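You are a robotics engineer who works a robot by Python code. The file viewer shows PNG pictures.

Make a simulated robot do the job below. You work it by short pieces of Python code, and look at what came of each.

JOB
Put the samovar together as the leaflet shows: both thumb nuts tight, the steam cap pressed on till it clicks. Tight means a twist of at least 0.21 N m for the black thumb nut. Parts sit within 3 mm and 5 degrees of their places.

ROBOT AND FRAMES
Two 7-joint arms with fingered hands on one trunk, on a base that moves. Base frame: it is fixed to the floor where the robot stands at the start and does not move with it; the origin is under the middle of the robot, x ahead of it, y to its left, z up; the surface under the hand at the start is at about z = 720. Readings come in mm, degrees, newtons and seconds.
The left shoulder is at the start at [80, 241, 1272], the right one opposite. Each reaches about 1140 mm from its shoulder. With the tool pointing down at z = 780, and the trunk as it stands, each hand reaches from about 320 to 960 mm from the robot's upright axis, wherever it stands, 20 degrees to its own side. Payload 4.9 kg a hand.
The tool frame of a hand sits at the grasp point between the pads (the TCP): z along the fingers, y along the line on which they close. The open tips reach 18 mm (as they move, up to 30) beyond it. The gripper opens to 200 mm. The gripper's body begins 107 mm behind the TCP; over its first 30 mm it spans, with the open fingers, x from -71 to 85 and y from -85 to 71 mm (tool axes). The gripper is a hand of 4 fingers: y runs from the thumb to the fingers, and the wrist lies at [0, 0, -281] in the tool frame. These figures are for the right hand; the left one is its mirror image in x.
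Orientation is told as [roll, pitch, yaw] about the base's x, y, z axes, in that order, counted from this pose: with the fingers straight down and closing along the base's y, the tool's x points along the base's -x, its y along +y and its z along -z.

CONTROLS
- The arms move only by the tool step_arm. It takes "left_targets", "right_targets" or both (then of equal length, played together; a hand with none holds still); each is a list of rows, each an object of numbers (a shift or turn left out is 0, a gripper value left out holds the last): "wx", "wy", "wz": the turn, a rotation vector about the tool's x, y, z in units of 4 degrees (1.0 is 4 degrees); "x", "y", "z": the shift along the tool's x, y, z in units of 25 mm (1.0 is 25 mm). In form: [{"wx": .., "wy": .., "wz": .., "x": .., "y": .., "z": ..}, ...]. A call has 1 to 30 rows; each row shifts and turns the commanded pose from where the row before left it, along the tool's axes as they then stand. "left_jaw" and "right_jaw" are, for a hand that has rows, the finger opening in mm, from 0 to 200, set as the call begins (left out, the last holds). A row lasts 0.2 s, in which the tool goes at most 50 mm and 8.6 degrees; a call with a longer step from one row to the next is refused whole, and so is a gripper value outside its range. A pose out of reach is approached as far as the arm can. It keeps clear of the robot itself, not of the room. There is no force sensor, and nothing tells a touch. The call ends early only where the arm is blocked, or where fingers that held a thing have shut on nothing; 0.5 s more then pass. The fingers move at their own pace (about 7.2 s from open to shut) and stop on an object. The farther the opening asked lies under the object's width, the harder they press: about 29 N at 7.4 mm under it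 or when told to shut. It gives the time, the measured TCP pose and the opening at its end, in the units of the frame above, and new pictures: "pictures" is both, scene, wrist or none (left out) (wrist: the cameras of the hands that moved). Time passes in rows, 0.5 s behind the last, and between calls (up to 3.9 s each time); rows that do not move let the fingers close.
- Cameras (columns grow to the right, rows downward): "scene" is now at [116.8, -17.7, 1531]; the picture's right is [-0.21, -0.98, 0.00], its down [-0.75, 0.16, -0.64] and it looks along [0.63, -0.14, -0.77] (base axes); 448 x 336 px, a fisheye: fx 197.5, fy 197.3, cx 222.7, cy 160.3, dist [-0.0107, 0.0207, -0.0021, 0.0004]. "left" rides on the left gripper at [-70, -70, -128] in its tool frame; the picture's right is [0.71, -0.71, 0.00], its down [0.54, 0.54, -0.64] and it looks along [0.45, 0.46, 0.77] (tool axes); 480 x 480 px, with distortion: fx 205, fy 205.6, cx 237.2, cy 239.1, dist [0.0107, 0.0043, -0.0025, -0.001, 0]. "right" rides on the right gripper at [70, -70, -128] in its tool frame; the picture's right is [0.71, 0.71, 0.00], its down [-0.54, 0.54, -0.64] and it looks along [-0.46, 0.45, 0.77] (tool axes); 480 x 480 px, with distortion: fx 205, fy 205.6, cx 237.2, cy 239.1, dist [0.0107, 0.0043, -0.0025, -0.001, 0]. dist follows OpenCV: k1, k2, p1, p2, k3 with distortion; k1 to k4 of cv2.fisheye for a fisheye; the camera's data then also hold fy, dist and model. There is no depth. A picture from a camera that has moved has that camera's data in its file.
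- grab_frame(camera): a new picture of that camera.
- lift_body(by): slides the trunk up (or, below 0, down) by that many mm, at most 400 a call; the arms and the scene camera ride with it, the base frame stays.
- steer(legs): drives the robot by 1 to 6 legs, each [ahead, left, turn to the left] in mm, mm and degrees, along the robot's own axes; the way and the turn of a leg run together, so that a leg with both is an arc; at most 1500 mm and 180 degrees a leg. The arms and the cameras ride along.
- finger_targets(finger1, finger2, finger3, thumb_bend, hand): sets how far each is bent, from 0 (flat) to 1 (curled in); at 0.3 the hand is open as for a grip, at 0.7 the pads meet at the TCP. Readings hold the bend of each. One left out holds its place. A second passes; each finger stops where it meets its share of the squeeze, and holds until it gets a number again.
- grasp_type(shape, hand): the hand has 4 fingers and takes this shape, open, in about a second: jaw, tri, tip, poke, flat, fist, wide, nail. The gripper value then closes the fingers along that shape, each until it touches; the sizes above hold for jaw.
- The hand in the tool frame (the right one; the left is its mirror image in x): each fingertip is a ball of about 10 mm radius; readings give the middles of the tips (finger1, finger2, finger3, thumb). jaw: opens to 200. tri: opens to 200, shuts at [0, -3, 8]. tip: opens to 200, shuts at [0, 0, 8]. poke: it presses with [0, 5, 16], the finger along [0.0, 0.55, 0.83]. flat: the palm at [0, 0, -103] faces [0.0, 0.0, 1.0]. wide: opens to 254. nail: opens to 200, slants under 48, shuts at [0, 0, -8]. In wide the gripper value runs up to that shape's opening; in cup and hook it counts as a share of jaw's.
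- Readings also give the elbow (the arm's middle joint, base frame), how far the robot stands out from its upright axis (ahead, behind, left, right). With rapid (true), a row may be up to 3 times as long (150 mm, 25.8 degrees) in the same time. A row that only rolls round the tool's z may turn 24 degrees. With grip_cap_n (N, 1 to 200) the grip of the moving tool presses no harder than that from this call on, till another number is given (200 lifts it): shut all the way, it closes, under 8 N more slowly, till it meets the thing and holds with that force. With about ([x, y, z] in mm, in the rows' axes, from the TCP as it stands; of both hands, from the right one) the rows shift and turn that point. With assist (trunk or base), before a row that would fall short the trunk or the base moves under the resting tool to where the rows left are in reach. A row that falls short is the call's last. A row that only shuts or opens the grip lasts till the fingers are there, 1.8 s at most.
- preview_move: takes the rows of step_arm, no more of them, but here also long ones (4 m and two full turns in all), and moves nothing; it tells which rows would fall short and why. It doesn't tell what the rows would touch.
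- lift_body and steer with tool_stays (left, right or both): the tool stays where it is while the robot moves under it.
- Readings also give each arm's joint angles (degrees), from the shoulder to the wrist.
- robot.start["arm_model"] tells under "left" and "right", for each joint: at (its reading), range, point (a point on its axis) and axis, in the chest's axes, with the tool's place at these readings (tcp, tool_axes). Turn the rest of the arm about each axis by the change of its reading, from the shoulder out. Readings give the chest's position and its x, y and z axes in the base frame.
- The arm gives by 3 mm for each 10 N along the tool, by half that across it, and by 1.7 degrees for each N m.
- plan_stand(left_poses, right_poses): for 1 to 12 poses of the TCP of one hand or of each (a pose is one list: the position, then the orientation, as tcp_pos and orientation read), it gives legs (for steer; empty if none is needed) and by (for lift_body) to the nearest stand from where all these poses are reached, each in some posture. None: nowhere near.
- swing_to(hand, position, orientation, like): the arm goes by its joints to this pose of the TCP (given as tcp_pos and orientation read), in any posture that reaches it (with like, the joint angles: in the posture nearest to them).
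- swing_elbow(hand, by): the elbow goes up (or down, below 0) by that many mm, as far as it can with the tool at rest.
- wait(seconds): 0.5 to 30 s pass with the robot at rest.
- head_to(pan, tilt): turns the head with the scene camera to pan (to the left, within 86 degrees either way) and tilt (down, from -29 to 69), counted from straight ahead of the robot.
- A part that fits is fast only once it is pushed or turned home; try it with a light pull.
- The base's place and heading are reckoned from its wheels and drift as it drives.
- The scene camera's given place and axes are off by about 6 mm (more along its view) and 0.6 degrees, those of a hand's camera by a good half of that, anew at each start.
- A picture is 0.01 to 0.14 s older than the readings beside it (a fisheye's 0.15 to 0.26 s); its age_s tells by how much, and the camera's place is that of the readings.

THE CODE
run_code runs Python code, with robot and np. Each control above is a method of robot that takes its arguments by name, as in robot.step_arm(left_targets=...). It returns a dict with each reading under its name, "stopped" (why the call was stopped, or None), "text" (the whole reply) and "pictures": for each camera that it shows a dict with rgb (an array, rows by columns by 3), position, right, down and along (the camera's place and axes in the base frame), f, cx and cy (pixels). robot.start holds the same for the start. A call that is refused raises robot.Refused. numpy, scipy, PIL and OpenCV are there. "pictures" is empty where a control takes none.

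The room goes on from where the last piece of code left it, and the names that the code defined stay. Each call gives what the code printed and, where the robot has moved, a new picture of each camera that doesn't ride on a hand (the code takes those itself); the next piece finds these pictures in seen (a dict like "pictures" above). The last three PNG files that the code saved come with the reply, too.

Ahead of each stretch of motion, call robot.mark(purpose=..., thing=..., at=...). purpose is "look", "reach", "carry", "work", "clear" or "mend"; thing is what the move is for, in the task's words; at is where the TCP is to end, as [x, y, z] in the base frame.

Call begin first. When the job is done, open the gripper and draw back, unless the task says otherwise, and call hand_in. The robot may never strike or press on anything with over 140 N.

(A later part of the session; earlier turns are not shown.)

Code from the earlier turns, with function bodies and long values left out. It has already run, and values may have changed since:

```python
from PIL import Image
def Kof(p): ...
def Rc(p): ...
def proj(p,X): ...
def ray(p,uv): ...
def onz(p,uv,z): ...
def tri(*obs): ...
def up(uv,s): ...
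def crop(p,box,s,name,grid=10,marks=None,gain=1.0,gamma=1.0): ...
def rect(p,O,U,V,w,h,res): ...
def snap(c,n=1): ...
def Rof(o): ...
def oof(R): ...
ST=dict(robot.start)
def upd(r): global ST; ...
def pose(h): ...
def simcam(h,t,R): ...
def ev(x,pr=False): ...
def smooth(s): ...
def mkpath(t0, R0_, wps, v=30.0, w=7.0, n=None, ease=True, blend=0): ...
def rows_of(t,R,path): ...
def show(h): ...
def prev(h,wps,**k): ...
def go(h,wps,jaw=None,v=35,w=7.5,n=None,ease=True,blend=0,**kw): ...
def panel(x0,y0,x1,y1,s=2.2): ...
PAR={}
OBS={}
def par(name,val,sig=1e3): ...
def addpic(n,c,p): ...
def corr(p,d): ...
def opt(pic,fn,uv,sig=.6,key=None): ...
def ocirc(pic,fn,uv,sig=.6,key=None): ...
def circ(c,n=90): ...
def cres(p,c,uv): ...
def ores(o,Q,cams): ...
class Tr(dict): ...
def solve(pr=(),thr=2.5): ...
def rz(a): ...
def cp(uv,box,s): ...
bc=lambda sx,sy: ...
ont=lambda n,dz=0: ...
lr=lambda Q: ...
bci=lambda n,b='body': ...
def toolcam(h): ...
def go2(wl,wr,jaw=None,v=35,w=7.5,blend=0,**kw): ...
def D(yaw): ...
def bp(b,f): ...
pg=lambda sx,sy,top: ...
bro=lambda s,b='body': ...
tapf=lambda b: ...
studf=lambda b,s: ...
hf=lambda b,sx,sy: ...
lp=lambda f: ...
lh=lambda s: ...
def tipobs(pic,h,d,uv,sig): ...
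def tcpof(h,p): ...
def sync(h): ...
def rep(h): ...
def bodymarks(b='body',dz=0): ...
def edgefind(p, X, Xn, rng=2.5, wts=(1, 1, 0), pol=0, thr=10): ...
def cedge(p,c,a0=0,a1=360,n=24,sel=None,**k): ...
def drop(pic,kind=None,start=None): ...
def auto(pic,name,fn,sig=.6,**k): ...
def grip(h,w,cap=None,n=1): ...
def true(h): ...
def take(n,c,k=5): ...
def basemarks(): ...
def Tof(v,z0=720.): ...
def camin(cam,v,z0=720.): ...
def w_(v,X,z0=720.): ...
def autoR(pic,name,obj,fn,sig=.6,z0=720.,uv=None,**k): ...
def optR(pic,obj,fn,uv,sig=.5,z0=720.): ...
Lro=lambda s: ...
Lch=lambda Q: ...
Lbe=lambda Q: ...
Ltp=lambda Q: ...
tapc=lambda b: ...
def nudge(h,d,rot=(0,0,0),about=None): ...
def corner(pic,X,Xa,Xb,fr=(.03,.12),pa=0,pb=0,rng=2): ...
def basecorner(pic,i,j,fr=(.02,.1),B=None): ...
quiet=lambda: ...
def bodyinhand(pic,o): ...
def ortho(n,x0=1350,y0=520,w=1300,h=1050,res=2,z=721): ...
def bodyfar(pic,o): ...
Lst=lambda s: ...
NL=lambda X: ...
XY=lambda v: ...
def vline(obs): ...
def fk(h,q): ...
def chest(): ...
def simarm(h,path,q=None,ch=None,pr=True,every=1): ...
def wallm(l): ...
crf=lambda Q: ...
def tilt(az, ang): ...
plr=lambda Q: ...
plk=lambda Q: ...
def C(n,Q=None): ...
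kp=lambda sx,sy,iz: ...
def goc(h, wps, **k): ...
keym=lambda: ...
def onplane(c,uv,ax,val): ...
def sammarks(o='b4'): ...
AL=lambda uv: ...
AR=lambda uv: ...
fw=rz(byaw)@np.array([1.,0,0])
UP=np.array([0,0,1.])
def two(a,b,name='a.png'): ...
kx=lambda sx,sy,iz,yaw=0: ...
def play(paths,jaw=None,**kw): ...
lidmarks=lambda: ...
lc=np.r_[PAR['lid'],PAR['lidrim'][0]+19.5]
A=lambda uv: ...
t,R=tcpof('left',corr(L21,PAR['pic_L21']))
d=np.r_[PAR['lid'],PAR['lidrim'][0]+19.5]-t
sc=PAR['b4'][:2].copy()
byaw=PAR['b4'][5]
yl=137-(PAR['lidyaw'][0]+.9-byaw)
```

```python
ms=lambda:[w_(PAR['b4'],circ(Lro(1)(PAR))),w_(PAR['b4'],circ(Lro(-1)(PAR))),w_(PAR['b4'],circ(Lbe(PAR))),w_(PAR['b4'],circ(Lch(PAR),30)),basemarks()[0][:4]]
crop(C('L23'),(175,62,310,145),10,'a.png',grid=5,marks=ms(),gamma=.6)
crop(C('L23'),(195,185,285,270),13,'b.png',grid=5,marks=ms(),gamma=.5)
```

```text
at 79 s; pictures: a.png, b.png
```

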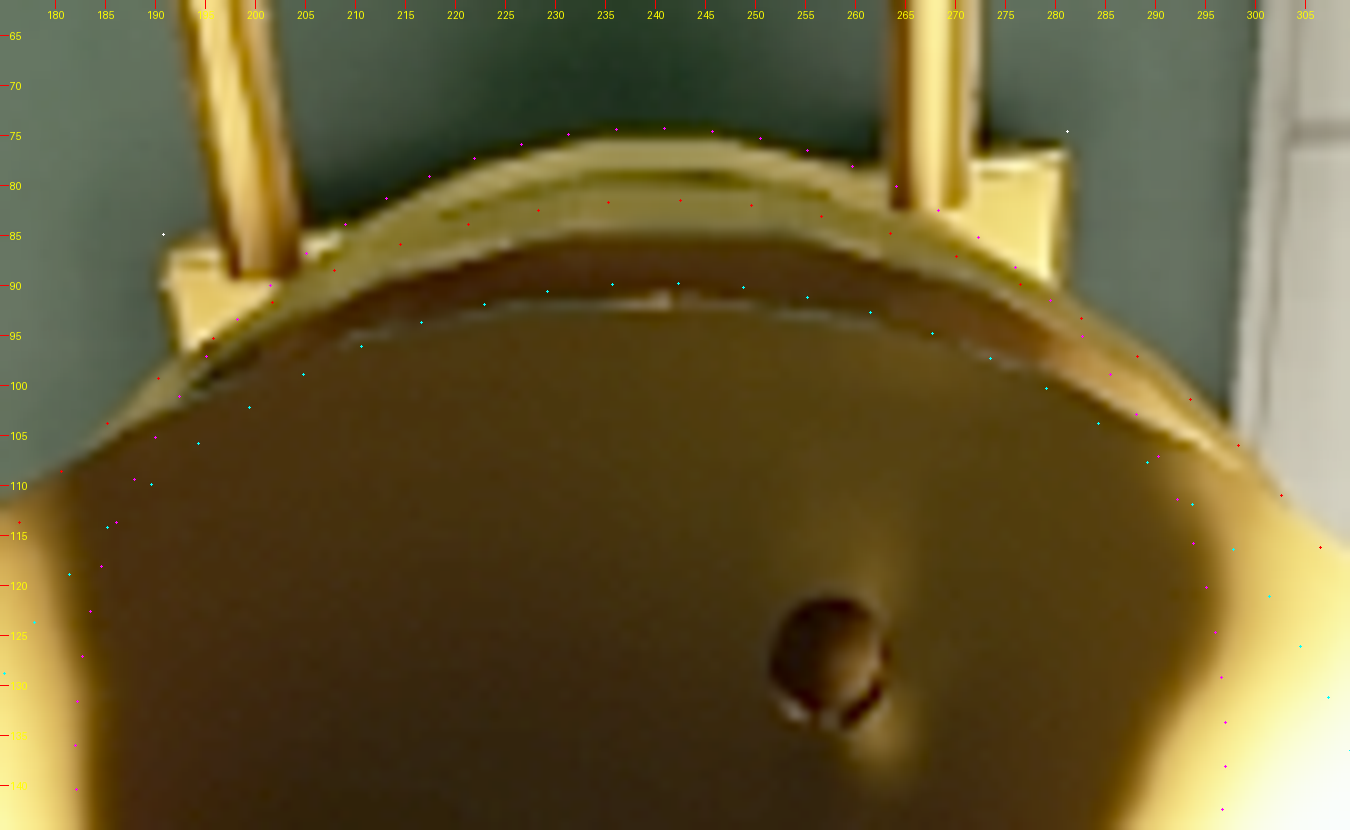

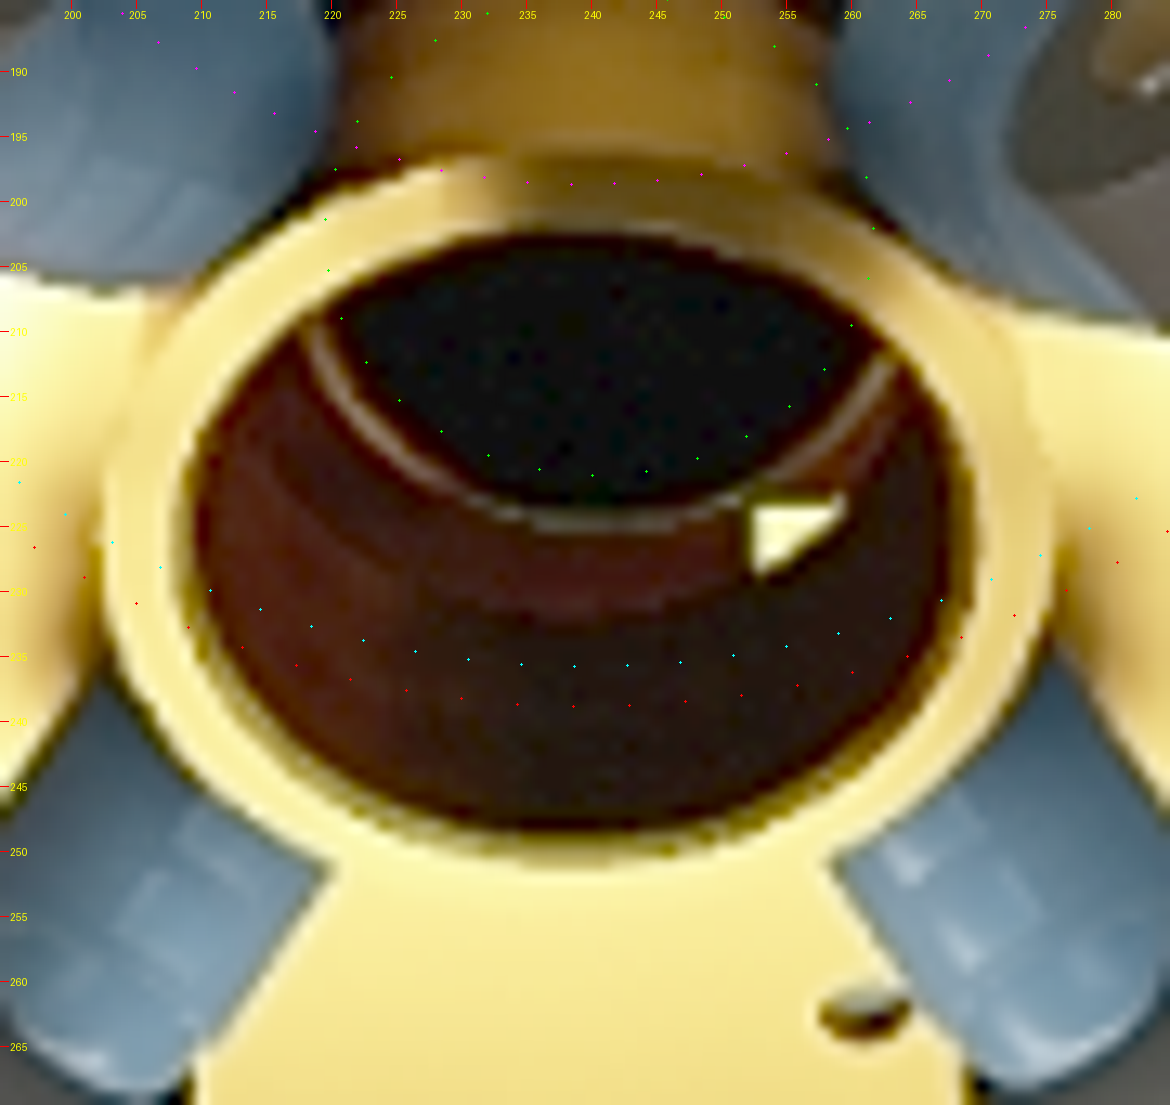

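```python
A=lambda uv:cp(uv,(175,62),10);B=lambda uv:cp(uv,(195,185),13)
opt('L23',bc(-1,1),A((163,250)),.5);opt('L23',bc(1,1),A((1068,147)),.5)
autoR('L23','ro','b4',Lro(1),uv=A([(260,336),(400,272),(580,232),(760,234),(900,266),(1050,328),(1180,410)]),sig=.8)
autoR('L23','ch','b4',Lch,uv=B([(326,320),(385,420),(470,485),(600,511),(720,490),(810,432),(873,358)]),sig=.5)
par('l1',[699,5,1012,0,0,-19],np.array([50,50,50,.6,.6,10]))
Llr=lambda Q:np.r_[0,0,Q['lidrim']];Llt=lambda Q:np.r_[0,0,Q['lidtop']];Llh=lambda s:(lambda Q:(Q['lidh'][0],s*Q['lidh'][1],Q['lidh'][2]));Llv=lambda Q:(-Q['vent'][0],0,Q['venttop'][0])
optR('L23','l1',Llh(1),A((829,663)),.4);optR('L23','l1',Llh(-1),B((865,1014)),.4);optR('L23','l1',Llv,cp((349,925),(100,40),5),.5)
solve()
with quiet():
    autoR('L23','lr','l1',Llr,pol=-1,n=36,rng=2.5,sel=lambda u,v:(115<v<160 and u<200) or (222<v<255) or v>273);autoR('L23','lt','l1',Llt,pol=1,n=12)
solve(['b4','l1','pic_L23'])
print('offset',PAR['b4'][:2]-PAR['l1'][:2],PAR['b4'][5]-PAR['l1'][5],'chim top',w_(PAR['b4'],Lch(PAR)[:3]))
```

```text
L23 ro 7 [2.4 2.6 2.8 2.8 2.9 2.5 1.5]
L23 ch 7 [-1.2 -1.9 -2.7 -2.8 -2.9 -2.6 -2.7]
 res ('L21', 'a', 'lt') [-0.5 -0.  -0.2  0.1  0.2  0.1 -0.7  1.6 -0.4 -0.6 -0.5  1.5]
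rms 0.52
 res ('L21', 'a', 'lt') [-0.4 -0.  -0.2  0.   0.2  0.2 -0.6  1.8 -0.2 -0.4 -0.3  1.7]
rms 0.52
b4 [699.84, 3.9, 781.67, 0.0, 0.0, -19.1] +- [0.48, 0.5, 0.52, 0.02, 0.02, 0.18]
l1 [697.84, 4.91, 1012.68, 0.48, 0.23, -18.79] +- [0.53, 0.57, 0.71, 0.26, 0.25, 0.23]
pic_L23 [-0.14, -1.18, 0.1, -0.08, 0.0, -0.01] +- [0.42, 0.61, 0.45, 0.08, 0.07, 0.07]
offset [ 2. -1.] -0.3104427215115422 chim top [ 699.9    3.9 1005.3]
at 79 s; pictures: none, as the robot has not moved
```

```python
d=np.r_[PAR['b4'][:2]-PAR['l1'][:2],0]
r=play({'left':[nudge('left',d*a-UP*dz,np.array([-.35,-.15,-.3])*a,PAR['l1'][:3]) for a,dz in((.7,2),(1,4.5),(1,8),(1,12),(1,16))]});rep('left')
take('L24','left')
crop(C('L24'),(150,70,330,290),5,'a.png',marks=sammarks(),gamma=.6)
```

```text
left t 80.7 pos [702.3, 3.6, 1019.4] ori [0.0, 0.3, 110.4] w 53.1 q [54.0, 106.7, -97.2, 119.8, 101.1, -75.4, -78.1] elb [594.3, 393.8, 1397.3] stop None
   err [ 0.3  0.1 -0.6] [ 0.1  0.  -0. ]
   cam-tcp left [ 701.5    3.5 1019.7] [0.07, 0.27, 110.4] err [-0.4  0.  -0.3] [0.07, 0.12, -0.02]
   tips [[-34.5, -1.1, 7.4], [0.0, 35.4, 7.0], [33.0, -0.6, 7.3], [0.8, -34.0, 7.3]] [0.61, 0.61, 0.61, 0.6]
at 81 s; pictures: scene, a.png
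```

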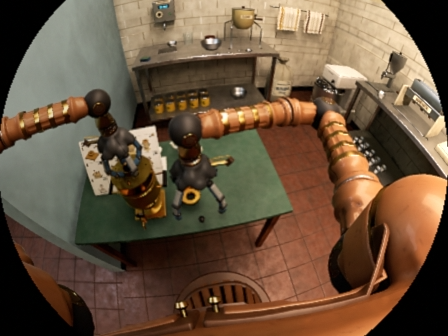

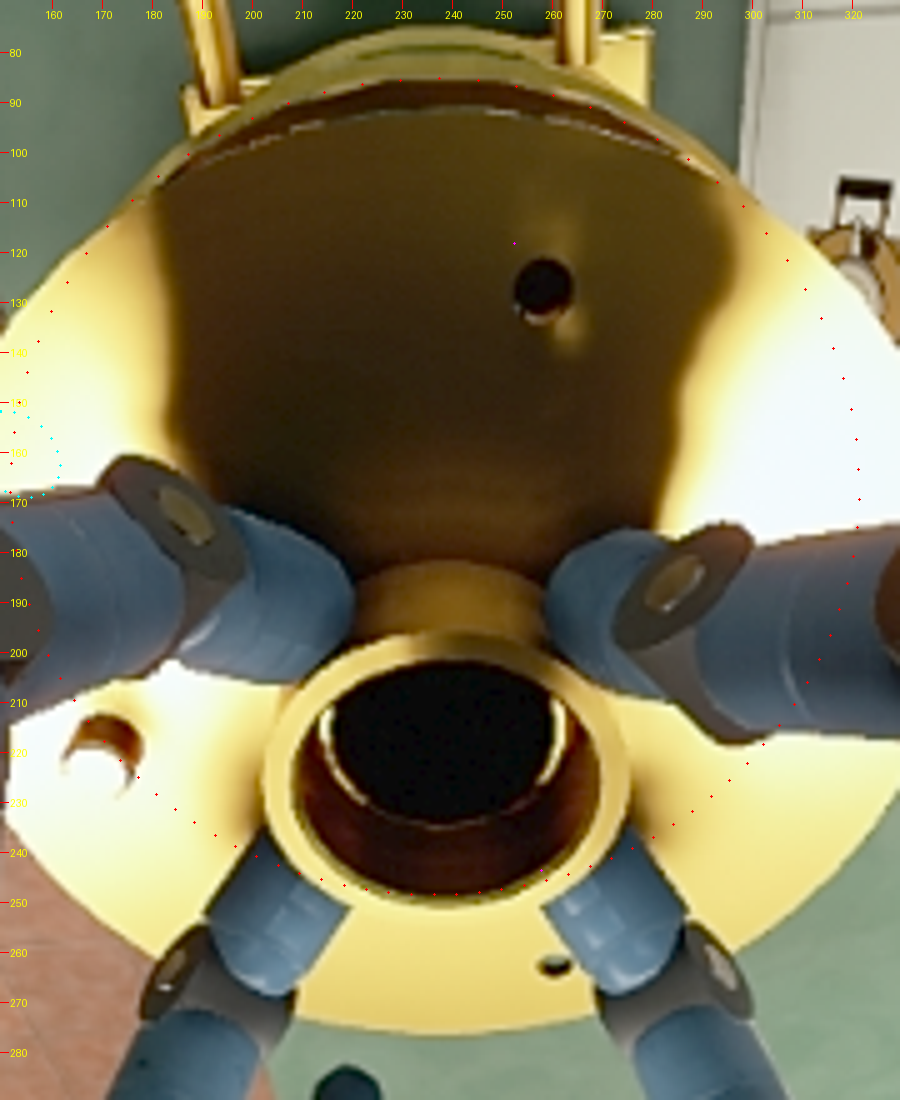

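```python
r=play({'left':[nudge('left',-fw*1.0-UP*dz) for dz in(5,13,20,23.5)]});rep('left')
take('L25','left')
two(crop(C('L25'),(235,105,280,150),14,None,grid=5,marks=sammarks(),gamma=.5),crop(C('L25'),(195,190,285,280),8,None,marks=sammarks(),gamma=.6))
```

```text
left t 81.8 pos [702.6, 5.1, 994.7] ori [0.1, 0.3, 110.4] w 53.1 q [53.5, 104.8, -99.2, 119.9, 98.4, -74.5, -77.4] elb [602.0, 397.8, 1379.2] stop None
   err [ 1.6  1.3 -1.8] [ 0.   0.1 -0. ]
   cam-tcp left [701.5   4.6 994.8] [0.09, 0.22, 110.38] err [ 0.5  0.8 -1.7] [0.11, 0.15, -0.04]
   tips [[-34.5, -1.1, 7.4], [-1.7, 34.6, 7.4], [33.0, -0.6, 7.3], [0.8, -34.0, 7.3]] [0.61, 0.61, 0.61, 0.6]
at 82 s; pictures: scene, a.png
```

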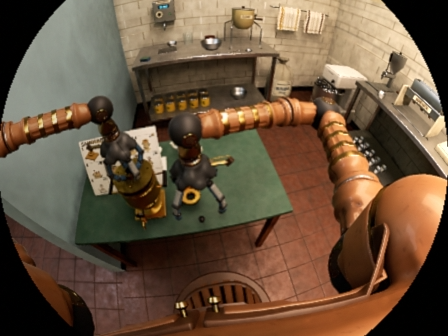

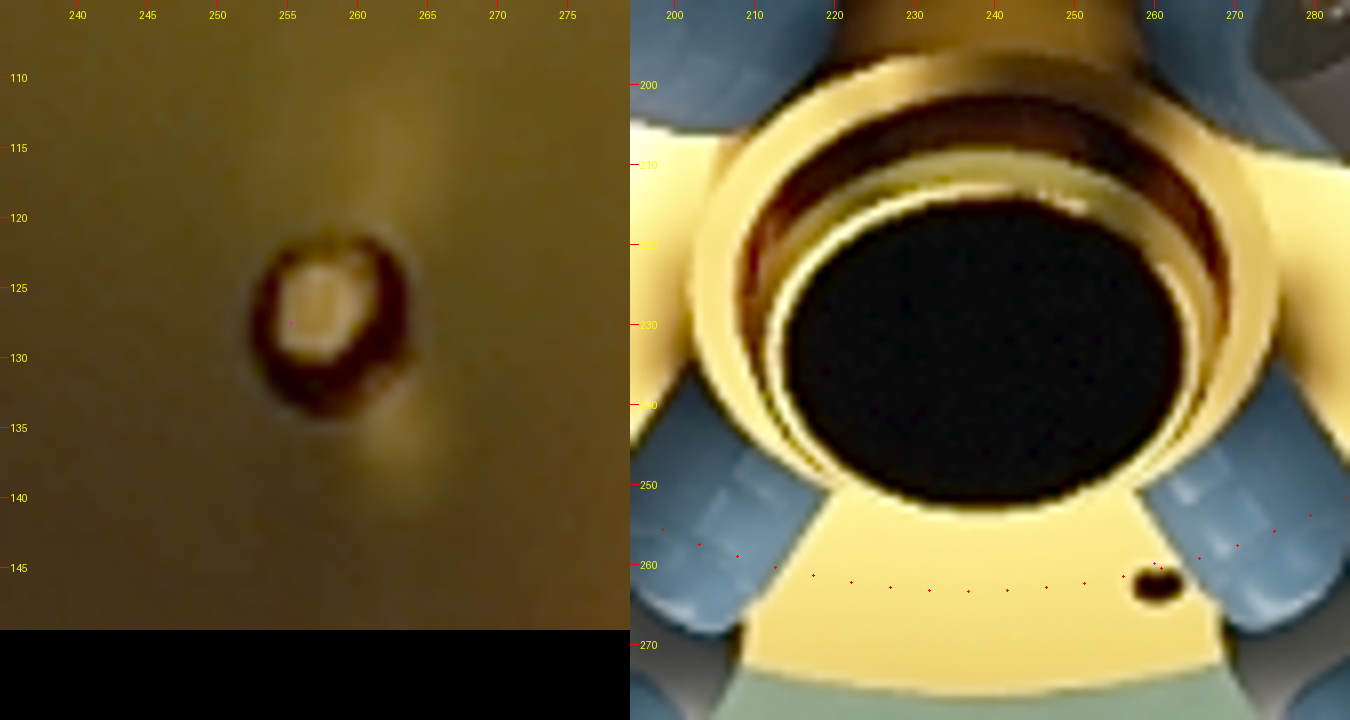

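```python
r=play({'left':[nudge('left',-fw*.5-UP*dz) for dz in(3,7,12,16,18)]});rep('left')
take('L26','left')
crop(C('L26'),(130,70,350,300),5,'a.png',marks=sammarks(),gamma=.6)
```

```text
left t 83.1 pos [701.5, 4.1, 978.7] ori [0.0, 0.4, 110.4] w 53.0 q [53.0, 104.2, -101.1, 120.0, 96.9, -73.1, -76.9] elb [603.5, 394.2, 1376.6] stop None
   err [0.9 0.1 0.2] [-0.  0. -0.]
   cam-tcp left [700.9   3.4 979. ] [0.05, 0.34, 110.42] err [ 0.4 -0.6  0.5] [0.02, 0.08, 0.01]
   tips [[-34.0, 0.1, 7.3], [-0.4, 35.6, 7.0], [33.0, -0.6, 7.3], [0.8, -34.0, 7.3]] [0.61, 0.6, 0.61, 0.6]
at 83 s; pictures: scene, a.png
```

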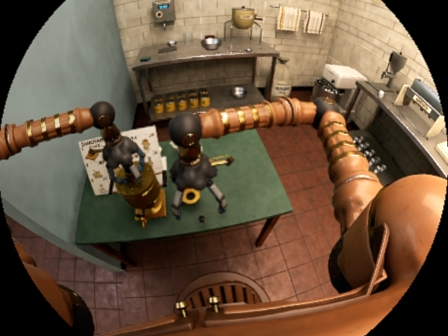

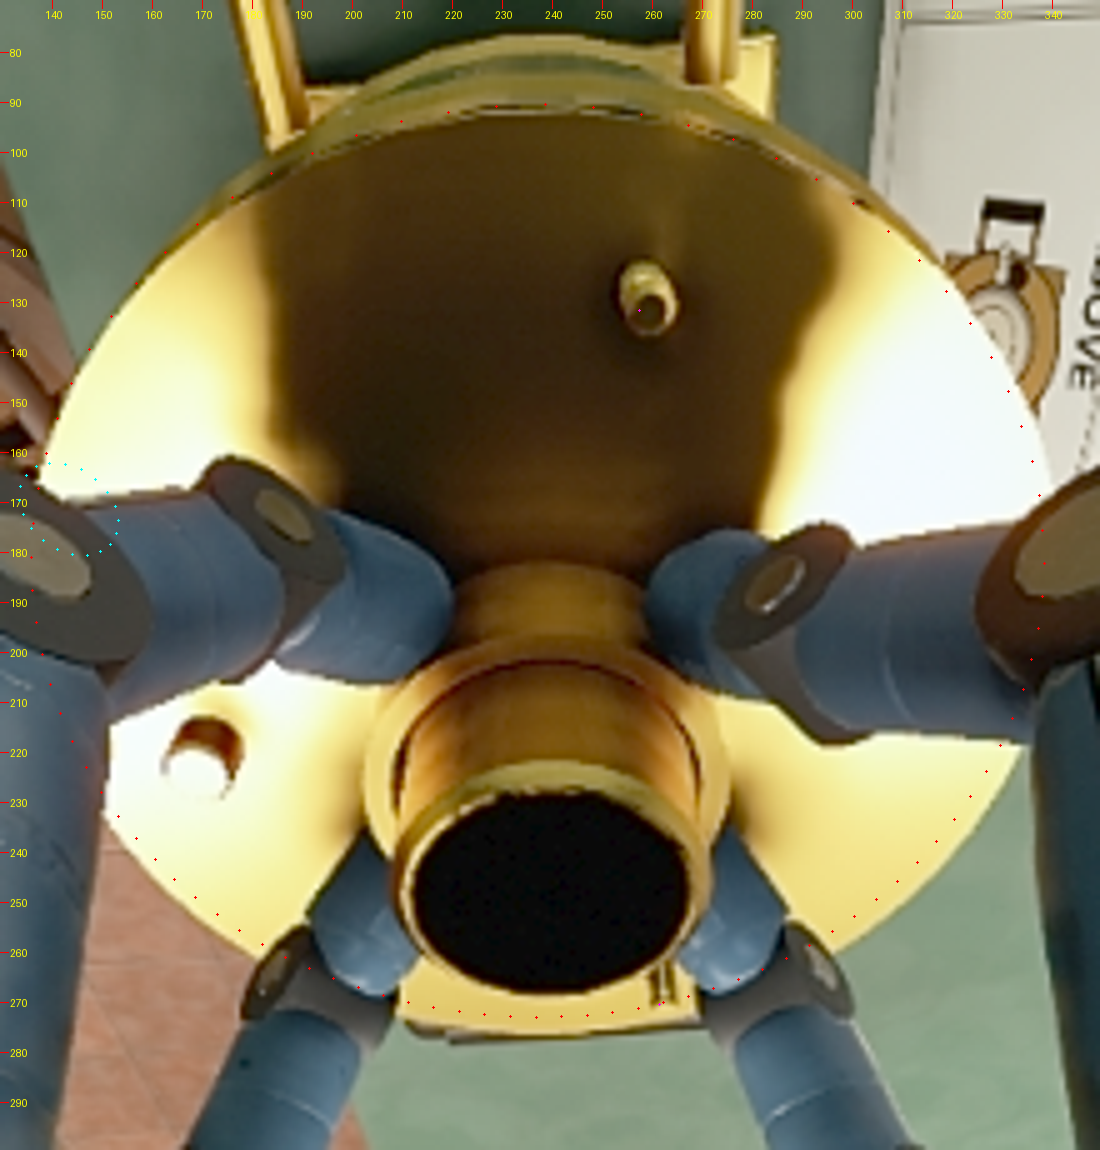

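```python
A=lambda uv:cp(uv,(130,70),5)
optR('L26','b4',Lst(1),A((648,313)),.5);optR('L26','b4',Lst(-1),A((663,1012)),.7)
with quiet(): autoR('L26','ch','b4',Lch,pol=1,n=12);autoR('L25','ch','b4',Lch,pol=1,n=12)
PARKL=(XY((850,500,1035)),tilt(28,15)@D(73))
robot.mark(purpose='clear',thing='lid',at=[float(a) for a in PARKL[0]])
r=play({'left':[nudge('left',UP*dz) for dz in(0,0,1,8)]+mkpath(*nudge('left',UP*8),[(np.r_[sc,1045],D(108)),PARKL],v=30,blend=.7)},jaw={'left':74})
robot.mark(purpose='reach',thing='thumb nut',at=[514,-178,748])
r=upd(robot.grasp_type(shape='tip',hand='right'));print(ST['right_fingertips'],ST['right_bend'],ST['right_gripper_width'])
take('L27','left');take('S10','scene')
crop(C('L27'),(140,160,340,330),6,'a.png',marks=sammarks(),gamma=.8)
ims=[crop(C(n),(u-20,v-20,u+20,v+20),9,None,grid=5,gamma=.6) for n in('R14','R13','L7','L2') for u,v in [proj(C(n),PAR['nutA'])[0]]]
Image.fromarray(np.hstack([np.array(i) for i in ims])).save('b.png')
```

```text
left t 88.3 pos [963.7, 200.1, 1032.0] ori [10.6, 10.6, 74.0] w 73.8 q [48.5, 94.6, -93.9, 55.0, 107.9, -98.2, -171.9] elb [629.4, 371.1, 1310.0] stop None
   err [-1.7 -1.  -3. ] [-0.1 -0.1  0. ]
[[145.0, 0.1, -13.0], [0.5, 109.9, 9.1], [-143.8, 0.4, -11.8], [0.7, -109.8, 9.0]] [0.0, 0.3, 0.0, 0.3] 200.1
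at 89 s; pictures: scene, a.png, b.png
```

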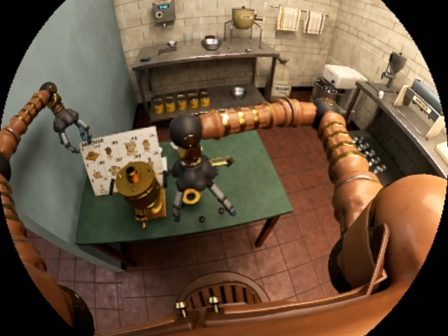

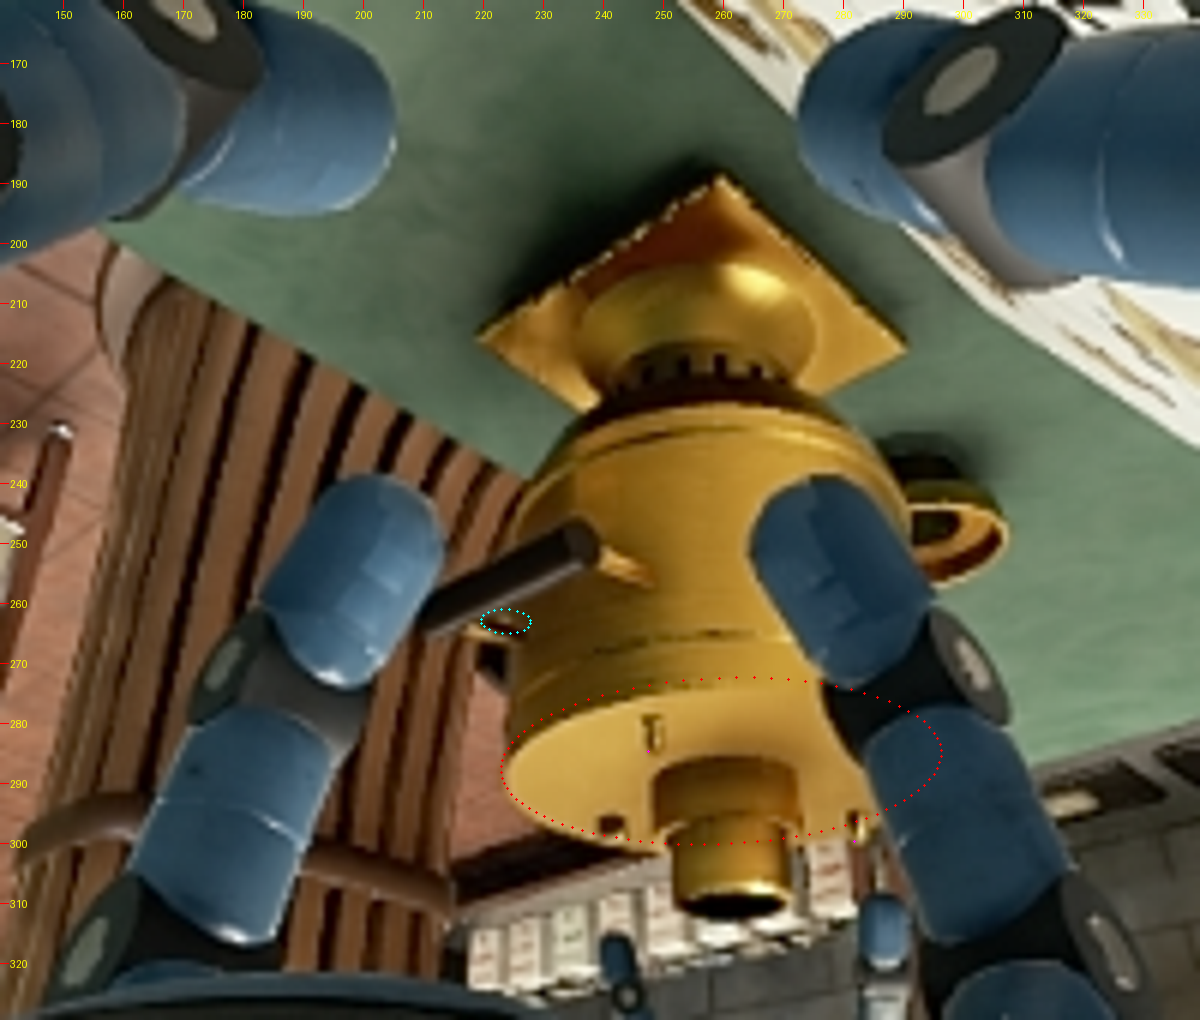

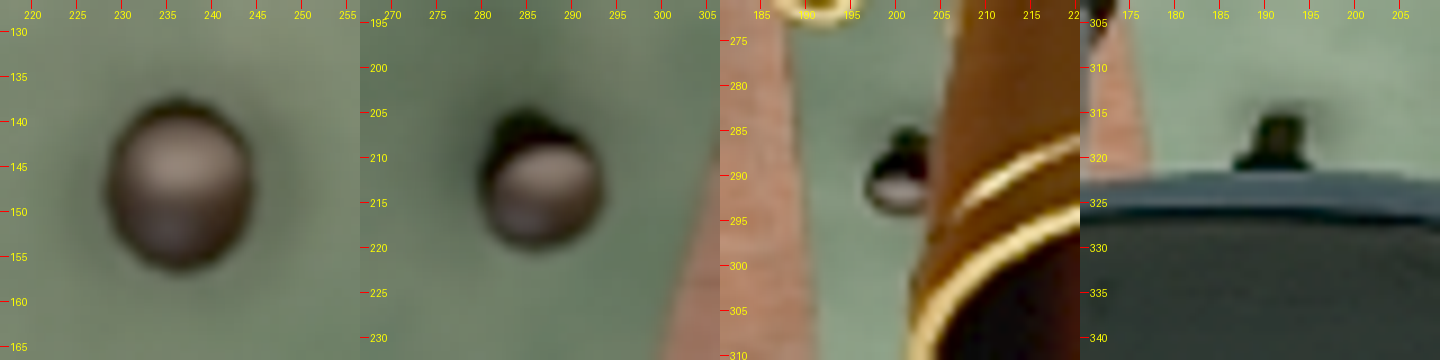

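```python
A=lambda uv:cp(uv,(140,160),6)
opt('L27',bc(1,1),A((722,174)),.6);opt('L27',bc(-1,1),A((474,338)),.6);opt('L27',bc(1,-1),A((908,350)),.6)
r=goc('right',[(np.r_[PAR['nutA'][:2],795],D(-37))],v=18,w=6,jaw=44);rep('right')
take('R20','right')
crop(C('R20'),(0,0,480,400),2,'a.png',grid=20,marks=[[PAR['nutA'],PAR['nutB'],PAR['cap']],circ(PAR['crown'])])
crop(C('R20'),(200,150,280,260),10,'b.png',grid=5,marks=[[PAR['nutA']]],gamma=.6)
```

```text
right t 92.3 pos [515.7, -178.9, 793.5] ori [-0.2, 0.1, -37.2] w 42.2 q [32.1, 67.1, -104.2, 122.1, 63.2, -91.0, 21.8] elb [362.9, -569.1, 1086.9] stop None
   err [ 1.9  0.1 -1.5] [-0.1  0.2 -0.2]
   cam-tcp right [ 515.6 -178.8  793.5] [-0.22, 0.1, -37.24] err [ 1.8  0.2 -1.5] [-0.11, 0.22, -0.24]
   tips [[141.2, -0.1, -8.7], [0.2, 14.9, 1.0], [-141.5, 0.1, -8.7], [0.3, -22.8, 2.7]] [0.0, 0.71, 0.0, 0.62]
at 92 s; pictures: scene, a.png, b.png
```

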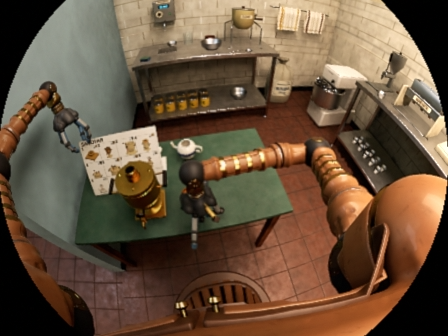

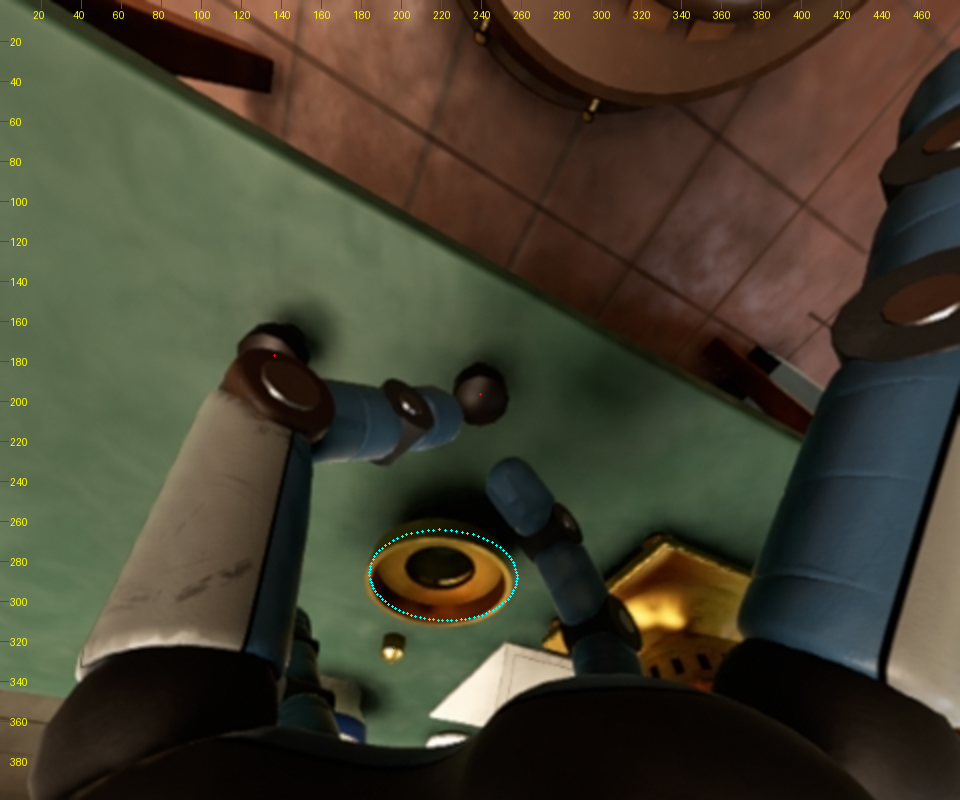

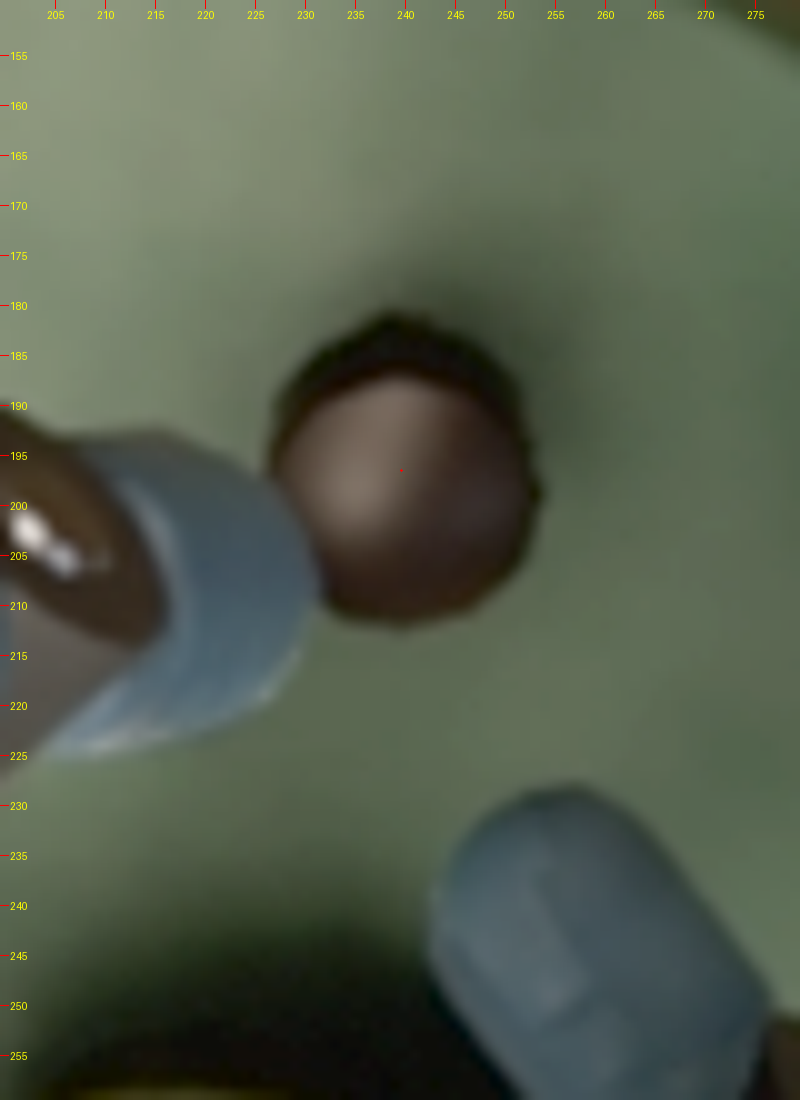

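```python
tcL=corr(toolcam('left'),PAR['cam_left']);tcR=corr(toolcam('right'),PAR['cam_right'])
print(proj(tcR,ST['right_fingertips']))
print(onplane(tcR,(256,241.5),0,0),onplane(tcR,(214.5,208.5),0,0))
r=robot.preview_move(right_targets=[{'x':0.}]);print(r['text'],r.keys())
r=robot.grab_frame(camera='right');print(r.keys())
```

```text
[[481.4  53.3]
 [253.2 240.9]
 [144.7 311.6]
 [218.9 211.8]]
[ 0.  18.9  3.7] [  0.  -26.8   2.9]
every row is in reach
right fingertips at the last pose, as now bent (base frame): [[402.0, -95.0, 803.0], [523.0, -168.0, 793.0], [627.0, -265.0, 804.0], [501.0, -199.0, 791.0]] dict_keys(['stopped', 'text', 'every row is in reach', 'right fingertips at the last pose, as now bent (base frame)', 'pictures'])
dict_keys(['stopped', 'text', 'taken', 'pictures'])
at 92 s; pictures: scene
```

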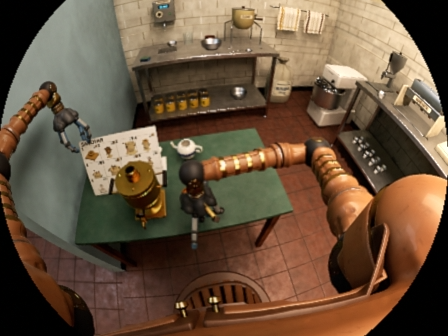

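```python
r=upd(robot.wait(seconds=0.5));print(ST['right_fingertips'],ST['right_bend'],ST['right_gripper_width'],ST['time_s'])
take('R21','right')
def tipmarks(h,p):
    c=dict(tcR if h=='right' else tcL);c['rgb']=p['rgb'];ms=[]
    for X in np.array(ST[h+'_fingertips']):
        v=X-c['position'];v/=np.linalg.norm(v);a=np.cross(v,[0,0,1]);a/=np.linalg.norm(a);b=np.cross(v,a)
        ms.append([X+10*(np.cos(t)*a+np.sin(t)*b) for t in np.linspace(0,6.28,40)])
    return c,ms
c,m=tipmarks('right',R21);crop(c,(100,160,330,340),6,'a.png',marks=m,gamma=.7)
```

```text
[[146.2, -0.3, -12.8], [-0.4, 30.5, 7.3], [-144.9, -0.1, -13.6], [0.0, -32.3, 8.2]] [0.0, 0.61, 0.0, 0.61] 43.1 92.8
at 93 s; pictures: scene, a.png
```

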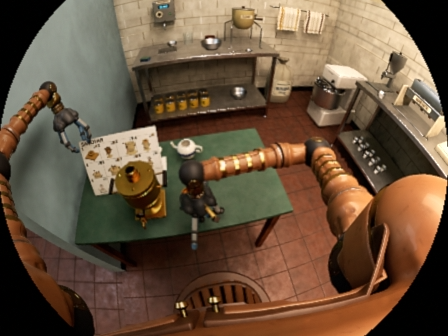

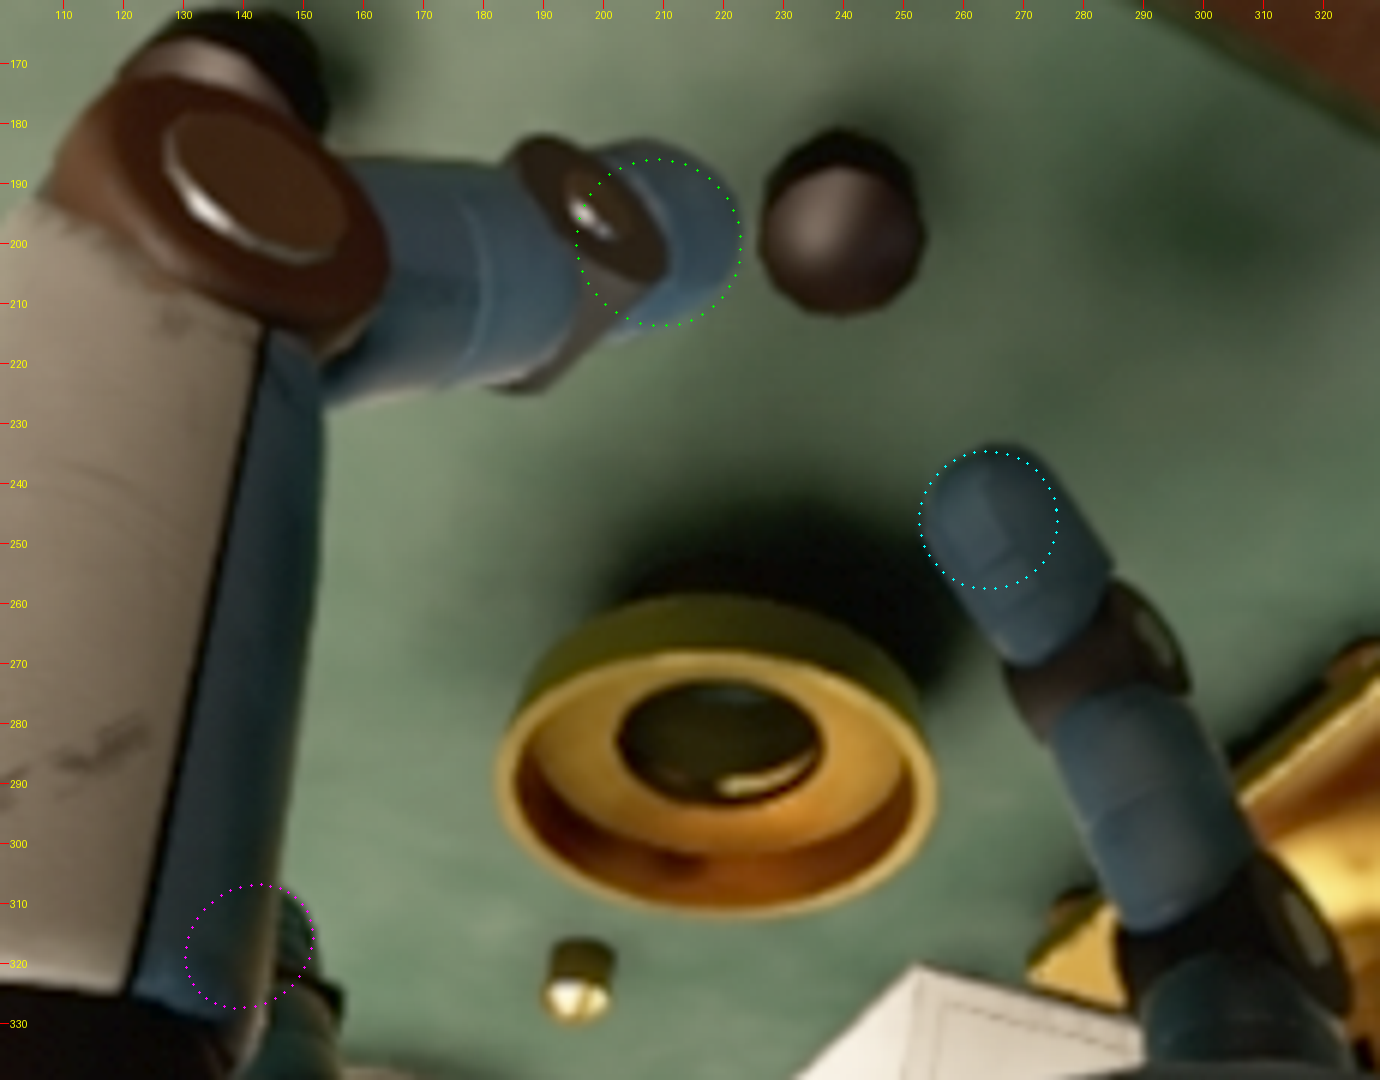

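```python
A=lambda uv:cp(uv,(100,160),6)
par('knob',[746,733,14.3])
kt=lambda n,i:(lambda Q:np.r_[Q[n][:2],Q['knob'][i],Q['knob'][2]])
ocirc('R21',kt('nutA',0),A([(841,165),(756,238),(785,295),(842,317),(900,297),(926,237)]),.5)
ocirc('R21',kt('nutA',1),A([(841,127),(782,158),(900,156)]),.5)
opt('R21','nutA',A((841,222)),.5)
OBS['kn']=('f',None,lambda Q:[Q['nutA'][2]-Q['knob'][:2].mean(),Q['nutB'][2]-Q['nutA'][2]],None,.7)
ocirc('R21',crf,A([(715,649),(560,693),(497,785),(570,880),(730,913),(880,878),(937,790),(870,692)]),.6)
auto('R14','cr',crf,pol=-1,n=16,sel=lambda u,v:v>155,rng=3);auto('L27','cr',crf,pol=-1,n=16,sel=lambda u,v:v>247 and u>296,rng=2)
opt('R21','cap',A((579,979)),.6)
solve(['nutA','nutB','knob','crown','cap','b4','zt','cam_right'])
nc=np.r_[PAR['nutA'][:2],PAR['knob'][:2].mean()+7.5]
r=goc('right',[(nc,D(-37))],v=15);rep('right')
take('R22','right')
def nutmarks(n): return [circ(kt(n,0)(PAR),24),circ(kt(n,1)(PAR),24)]
crop(C('R22'),(190,175,290,275),10,'b.png',grid=5,marks=nutmarks('nutA'),gamma=.6)
```

```text
R14 cr 11 [-1.  -0.6 -0.1  0.4  1.   1.4  1.6  1.3  1.  -1.6 -1.2]
L27 cr 1 [1.8]
 res ('L21', 'a', 'lt') [-0.4  0.  -0.2  0.   0.2  0.1 -0.7  1.8 -0.3 -0.4 -0.3  1.7]
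 res ('L27', 'a', 'cr') [2.6]
rms 0.54
nutA [514.03, -179.19, 740.82] +- [0.71, 0.51, 1.65]
nutB [507.22, -274.03, 740.83] +- [0.79, 0.65, 1.73]
knob [747.49, 734.76, 13.28] +- [1.69, 1.91, 0.25]
crown [636.92, -187.63, 765.1, 45.78] +- [0.95, 0.58, 1.37, 0.3]
cap [787.26, -220.81, 727.61] +- [1.63, 1.0, 1.68]
b4 [700.29, 3.52, 781.55, -0.0, 0.0, -19.16] +- [0.39, 0.41, 0.5, 0.02, 0.02, 0.15]
zt [719.79] +- [0.94]
cam_right [-2.67, -0.51, 2.15, -0.08, -0.08, -0.07] +- [0.38, 0.61, 0.72, 0.07, 0.07, 0.08]
right t 94.2 pos [513.8, -180.1, 749.4] ori [0.2, -0.3, -37.1] w 43.5 q [33.0, 64.4, -108.3, 119.5, 58.4, -87.9, 20.2] elb [352.4, -561.4, 1066.3] stop None
   err [-0.2 -0.9  0.8] [-0.  -0.4 -0.1]
   cam-tcp right [ 514.  -180.7  749.1] [0.19, -0.26, -37.15] err [-0.1 -1.5  0.5] [-0.0, -0.32, -0.15]
   tips [[146.2, -0.3, -12.8], [-0.4, 30.5, 7.3], [-144.9, -0.1, -13.6], [0.0, -32.3, 8.2]] [0.0, 0.61, 0.0, 0.61]
at 94 s; pictures: scene, b.png
```

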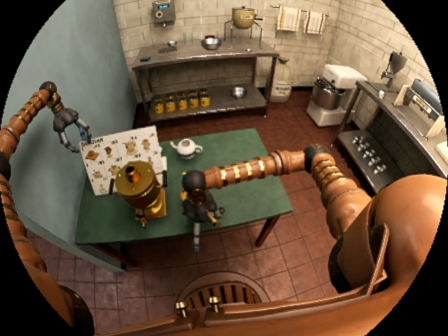

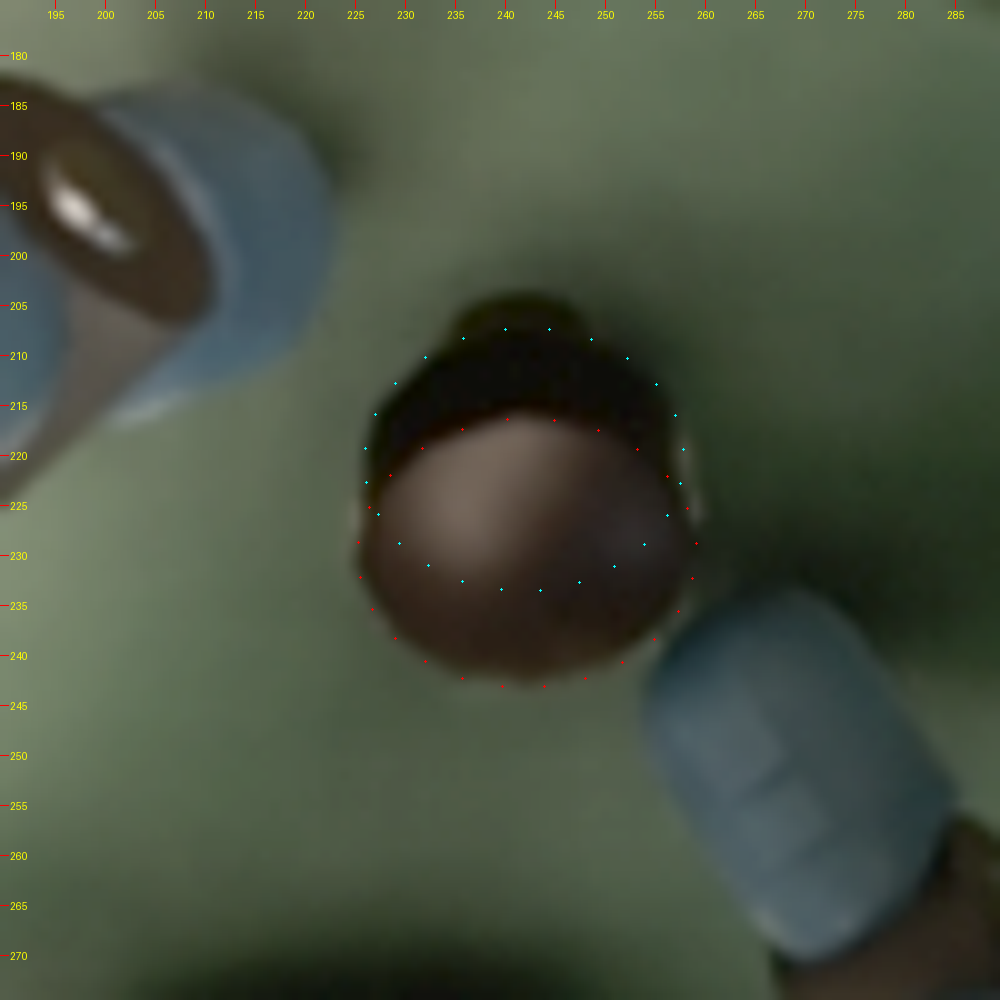

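```python
del OBS[('L27','a','cr')]
A=lambda uv:cp(uv,(190,175),10)
ocirc('R22',kt('nutA',0),A([(520,410),(354,555),(400,640),(525,683),(650,640),(692,560)]),.6)
ocirc('R22',kt('nutA',1),A([(410,370),(630,370)]),.6)
par('shank',[7]);ocirc('R22',lambda Q:np.r_[Q['nutA'][:2],Q['zt'],Q['shank']],A([(455,322),(520,290),(582,320)]),.6)
r=play({'right':[nudge('right',(0.2,1.7,-.6))]*4},jaw={'right':15},grip_cap_n=10);rep('right')
take('R23','right')
crop(C('R23'),(190,175,290,275),9,'b.png',grid=5,marks=nutmarks('nutA'),gamma=.6)
```

```text
right t 95.5 pos [513.9, -178.9, 748.3] ori [0.2, -0.3, -37.1] w 24.7 q [32.8, 64.3, -108.2, 119.3, 58.3, -87.9, 20.3] elb [351.9, -563.6, 1068.3] stop None
   err [-0.3 -1.4  0.3] [-0.  -0.4 -0.1]
   cam-tcp right [ 513.9 -178.8  748.9] [0.23, -0.24, -37.1] err [-0.3 -1.3  0.8] [0.04, -0.33, -0.1]
   tips [[132.5, -0.9, -1.5], [0.5, 21.3, 8.3], [-129.6, 0.3, -2.2], [-0.7, -20.8, 6.9]] [0.14, 0.66, 0.16, 0.65]
at 95 s; pictures: scene, b.png
```

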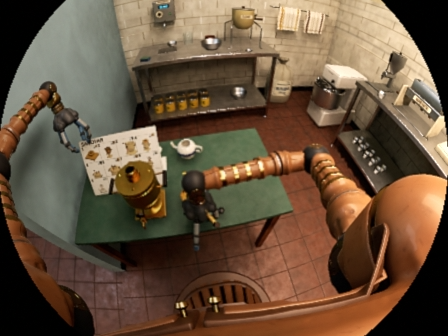

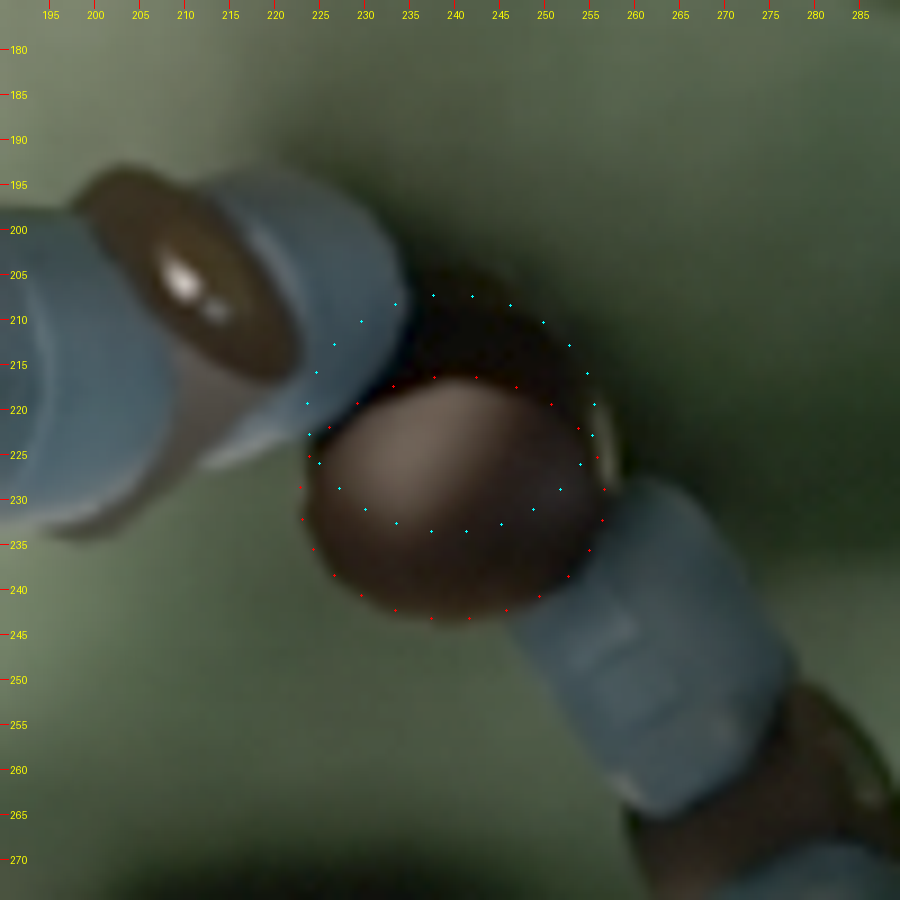

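```python
studR=w_(PAR['b4'],Lst(-1)(PAR));studL=w_(PAR['b4'],Lst(1)(PAR));print(studR,studL)
robot.mark(purpose='carry',thing='thumb nut',at=[float(studR[0]),float(studR[1]),990])
r=goc('right',[((514,-179,800),D(-37)),(XY((575,30,985)),None),(studR+[-12,-12,48],None),(studR+[0,0,38],None)],v=34,blend=1.2);rep('right')
take('R24','right');take('L28','left')
def heldmarks(h,zs=((1,13.3),(13.7,13.3),(28.7,7))):
    t,R=true(h);return [t+circ([0,0,z,r_],24)@R.T for z,r_ in zs]
crop(C('R24'),(170,130,390,300),6,'a.png',grid=10,marks=sammarks()+heldmarks('right'),gamma=.7)
crop(C('L28'),(250,275,320,340),14,'b.png',grid=5,marks=sammarks()+heldmarks('right'),gamma=.7)
```

```text
[696.6 -61.9 970.5] [737.9  57.1 970.5]
right t 99.0 pos [696.4, -62.9, 1006.6] ori [-0.5, 0.3, -37.0] w 24.9 q [6.1, 85.7, -82.7, 92.5, 86.0, -97.6, 14.8] elb [496.2, -427.7, 1240.1] stop None
   err [-0.2 -1.  -1.9] [-0.2  0.5  0. ]
   cam-tcp right [ 695.8  -62.5 1006.9] [-0.42, 0.23, -36.99] err [-0.8 -0.7 -1.5] [-0.2, 0.44, 0.01]
   tips [[117.0, 0.0, 5.5], [0.5, 21.3, 8.3], [-116.1, 0.1, 6.0], [-0.7, -20.8, 6.9]] [0.25, 0.66, 0.26, 0.65]
at 99 s; pictures: scene, a.png, b.png
```

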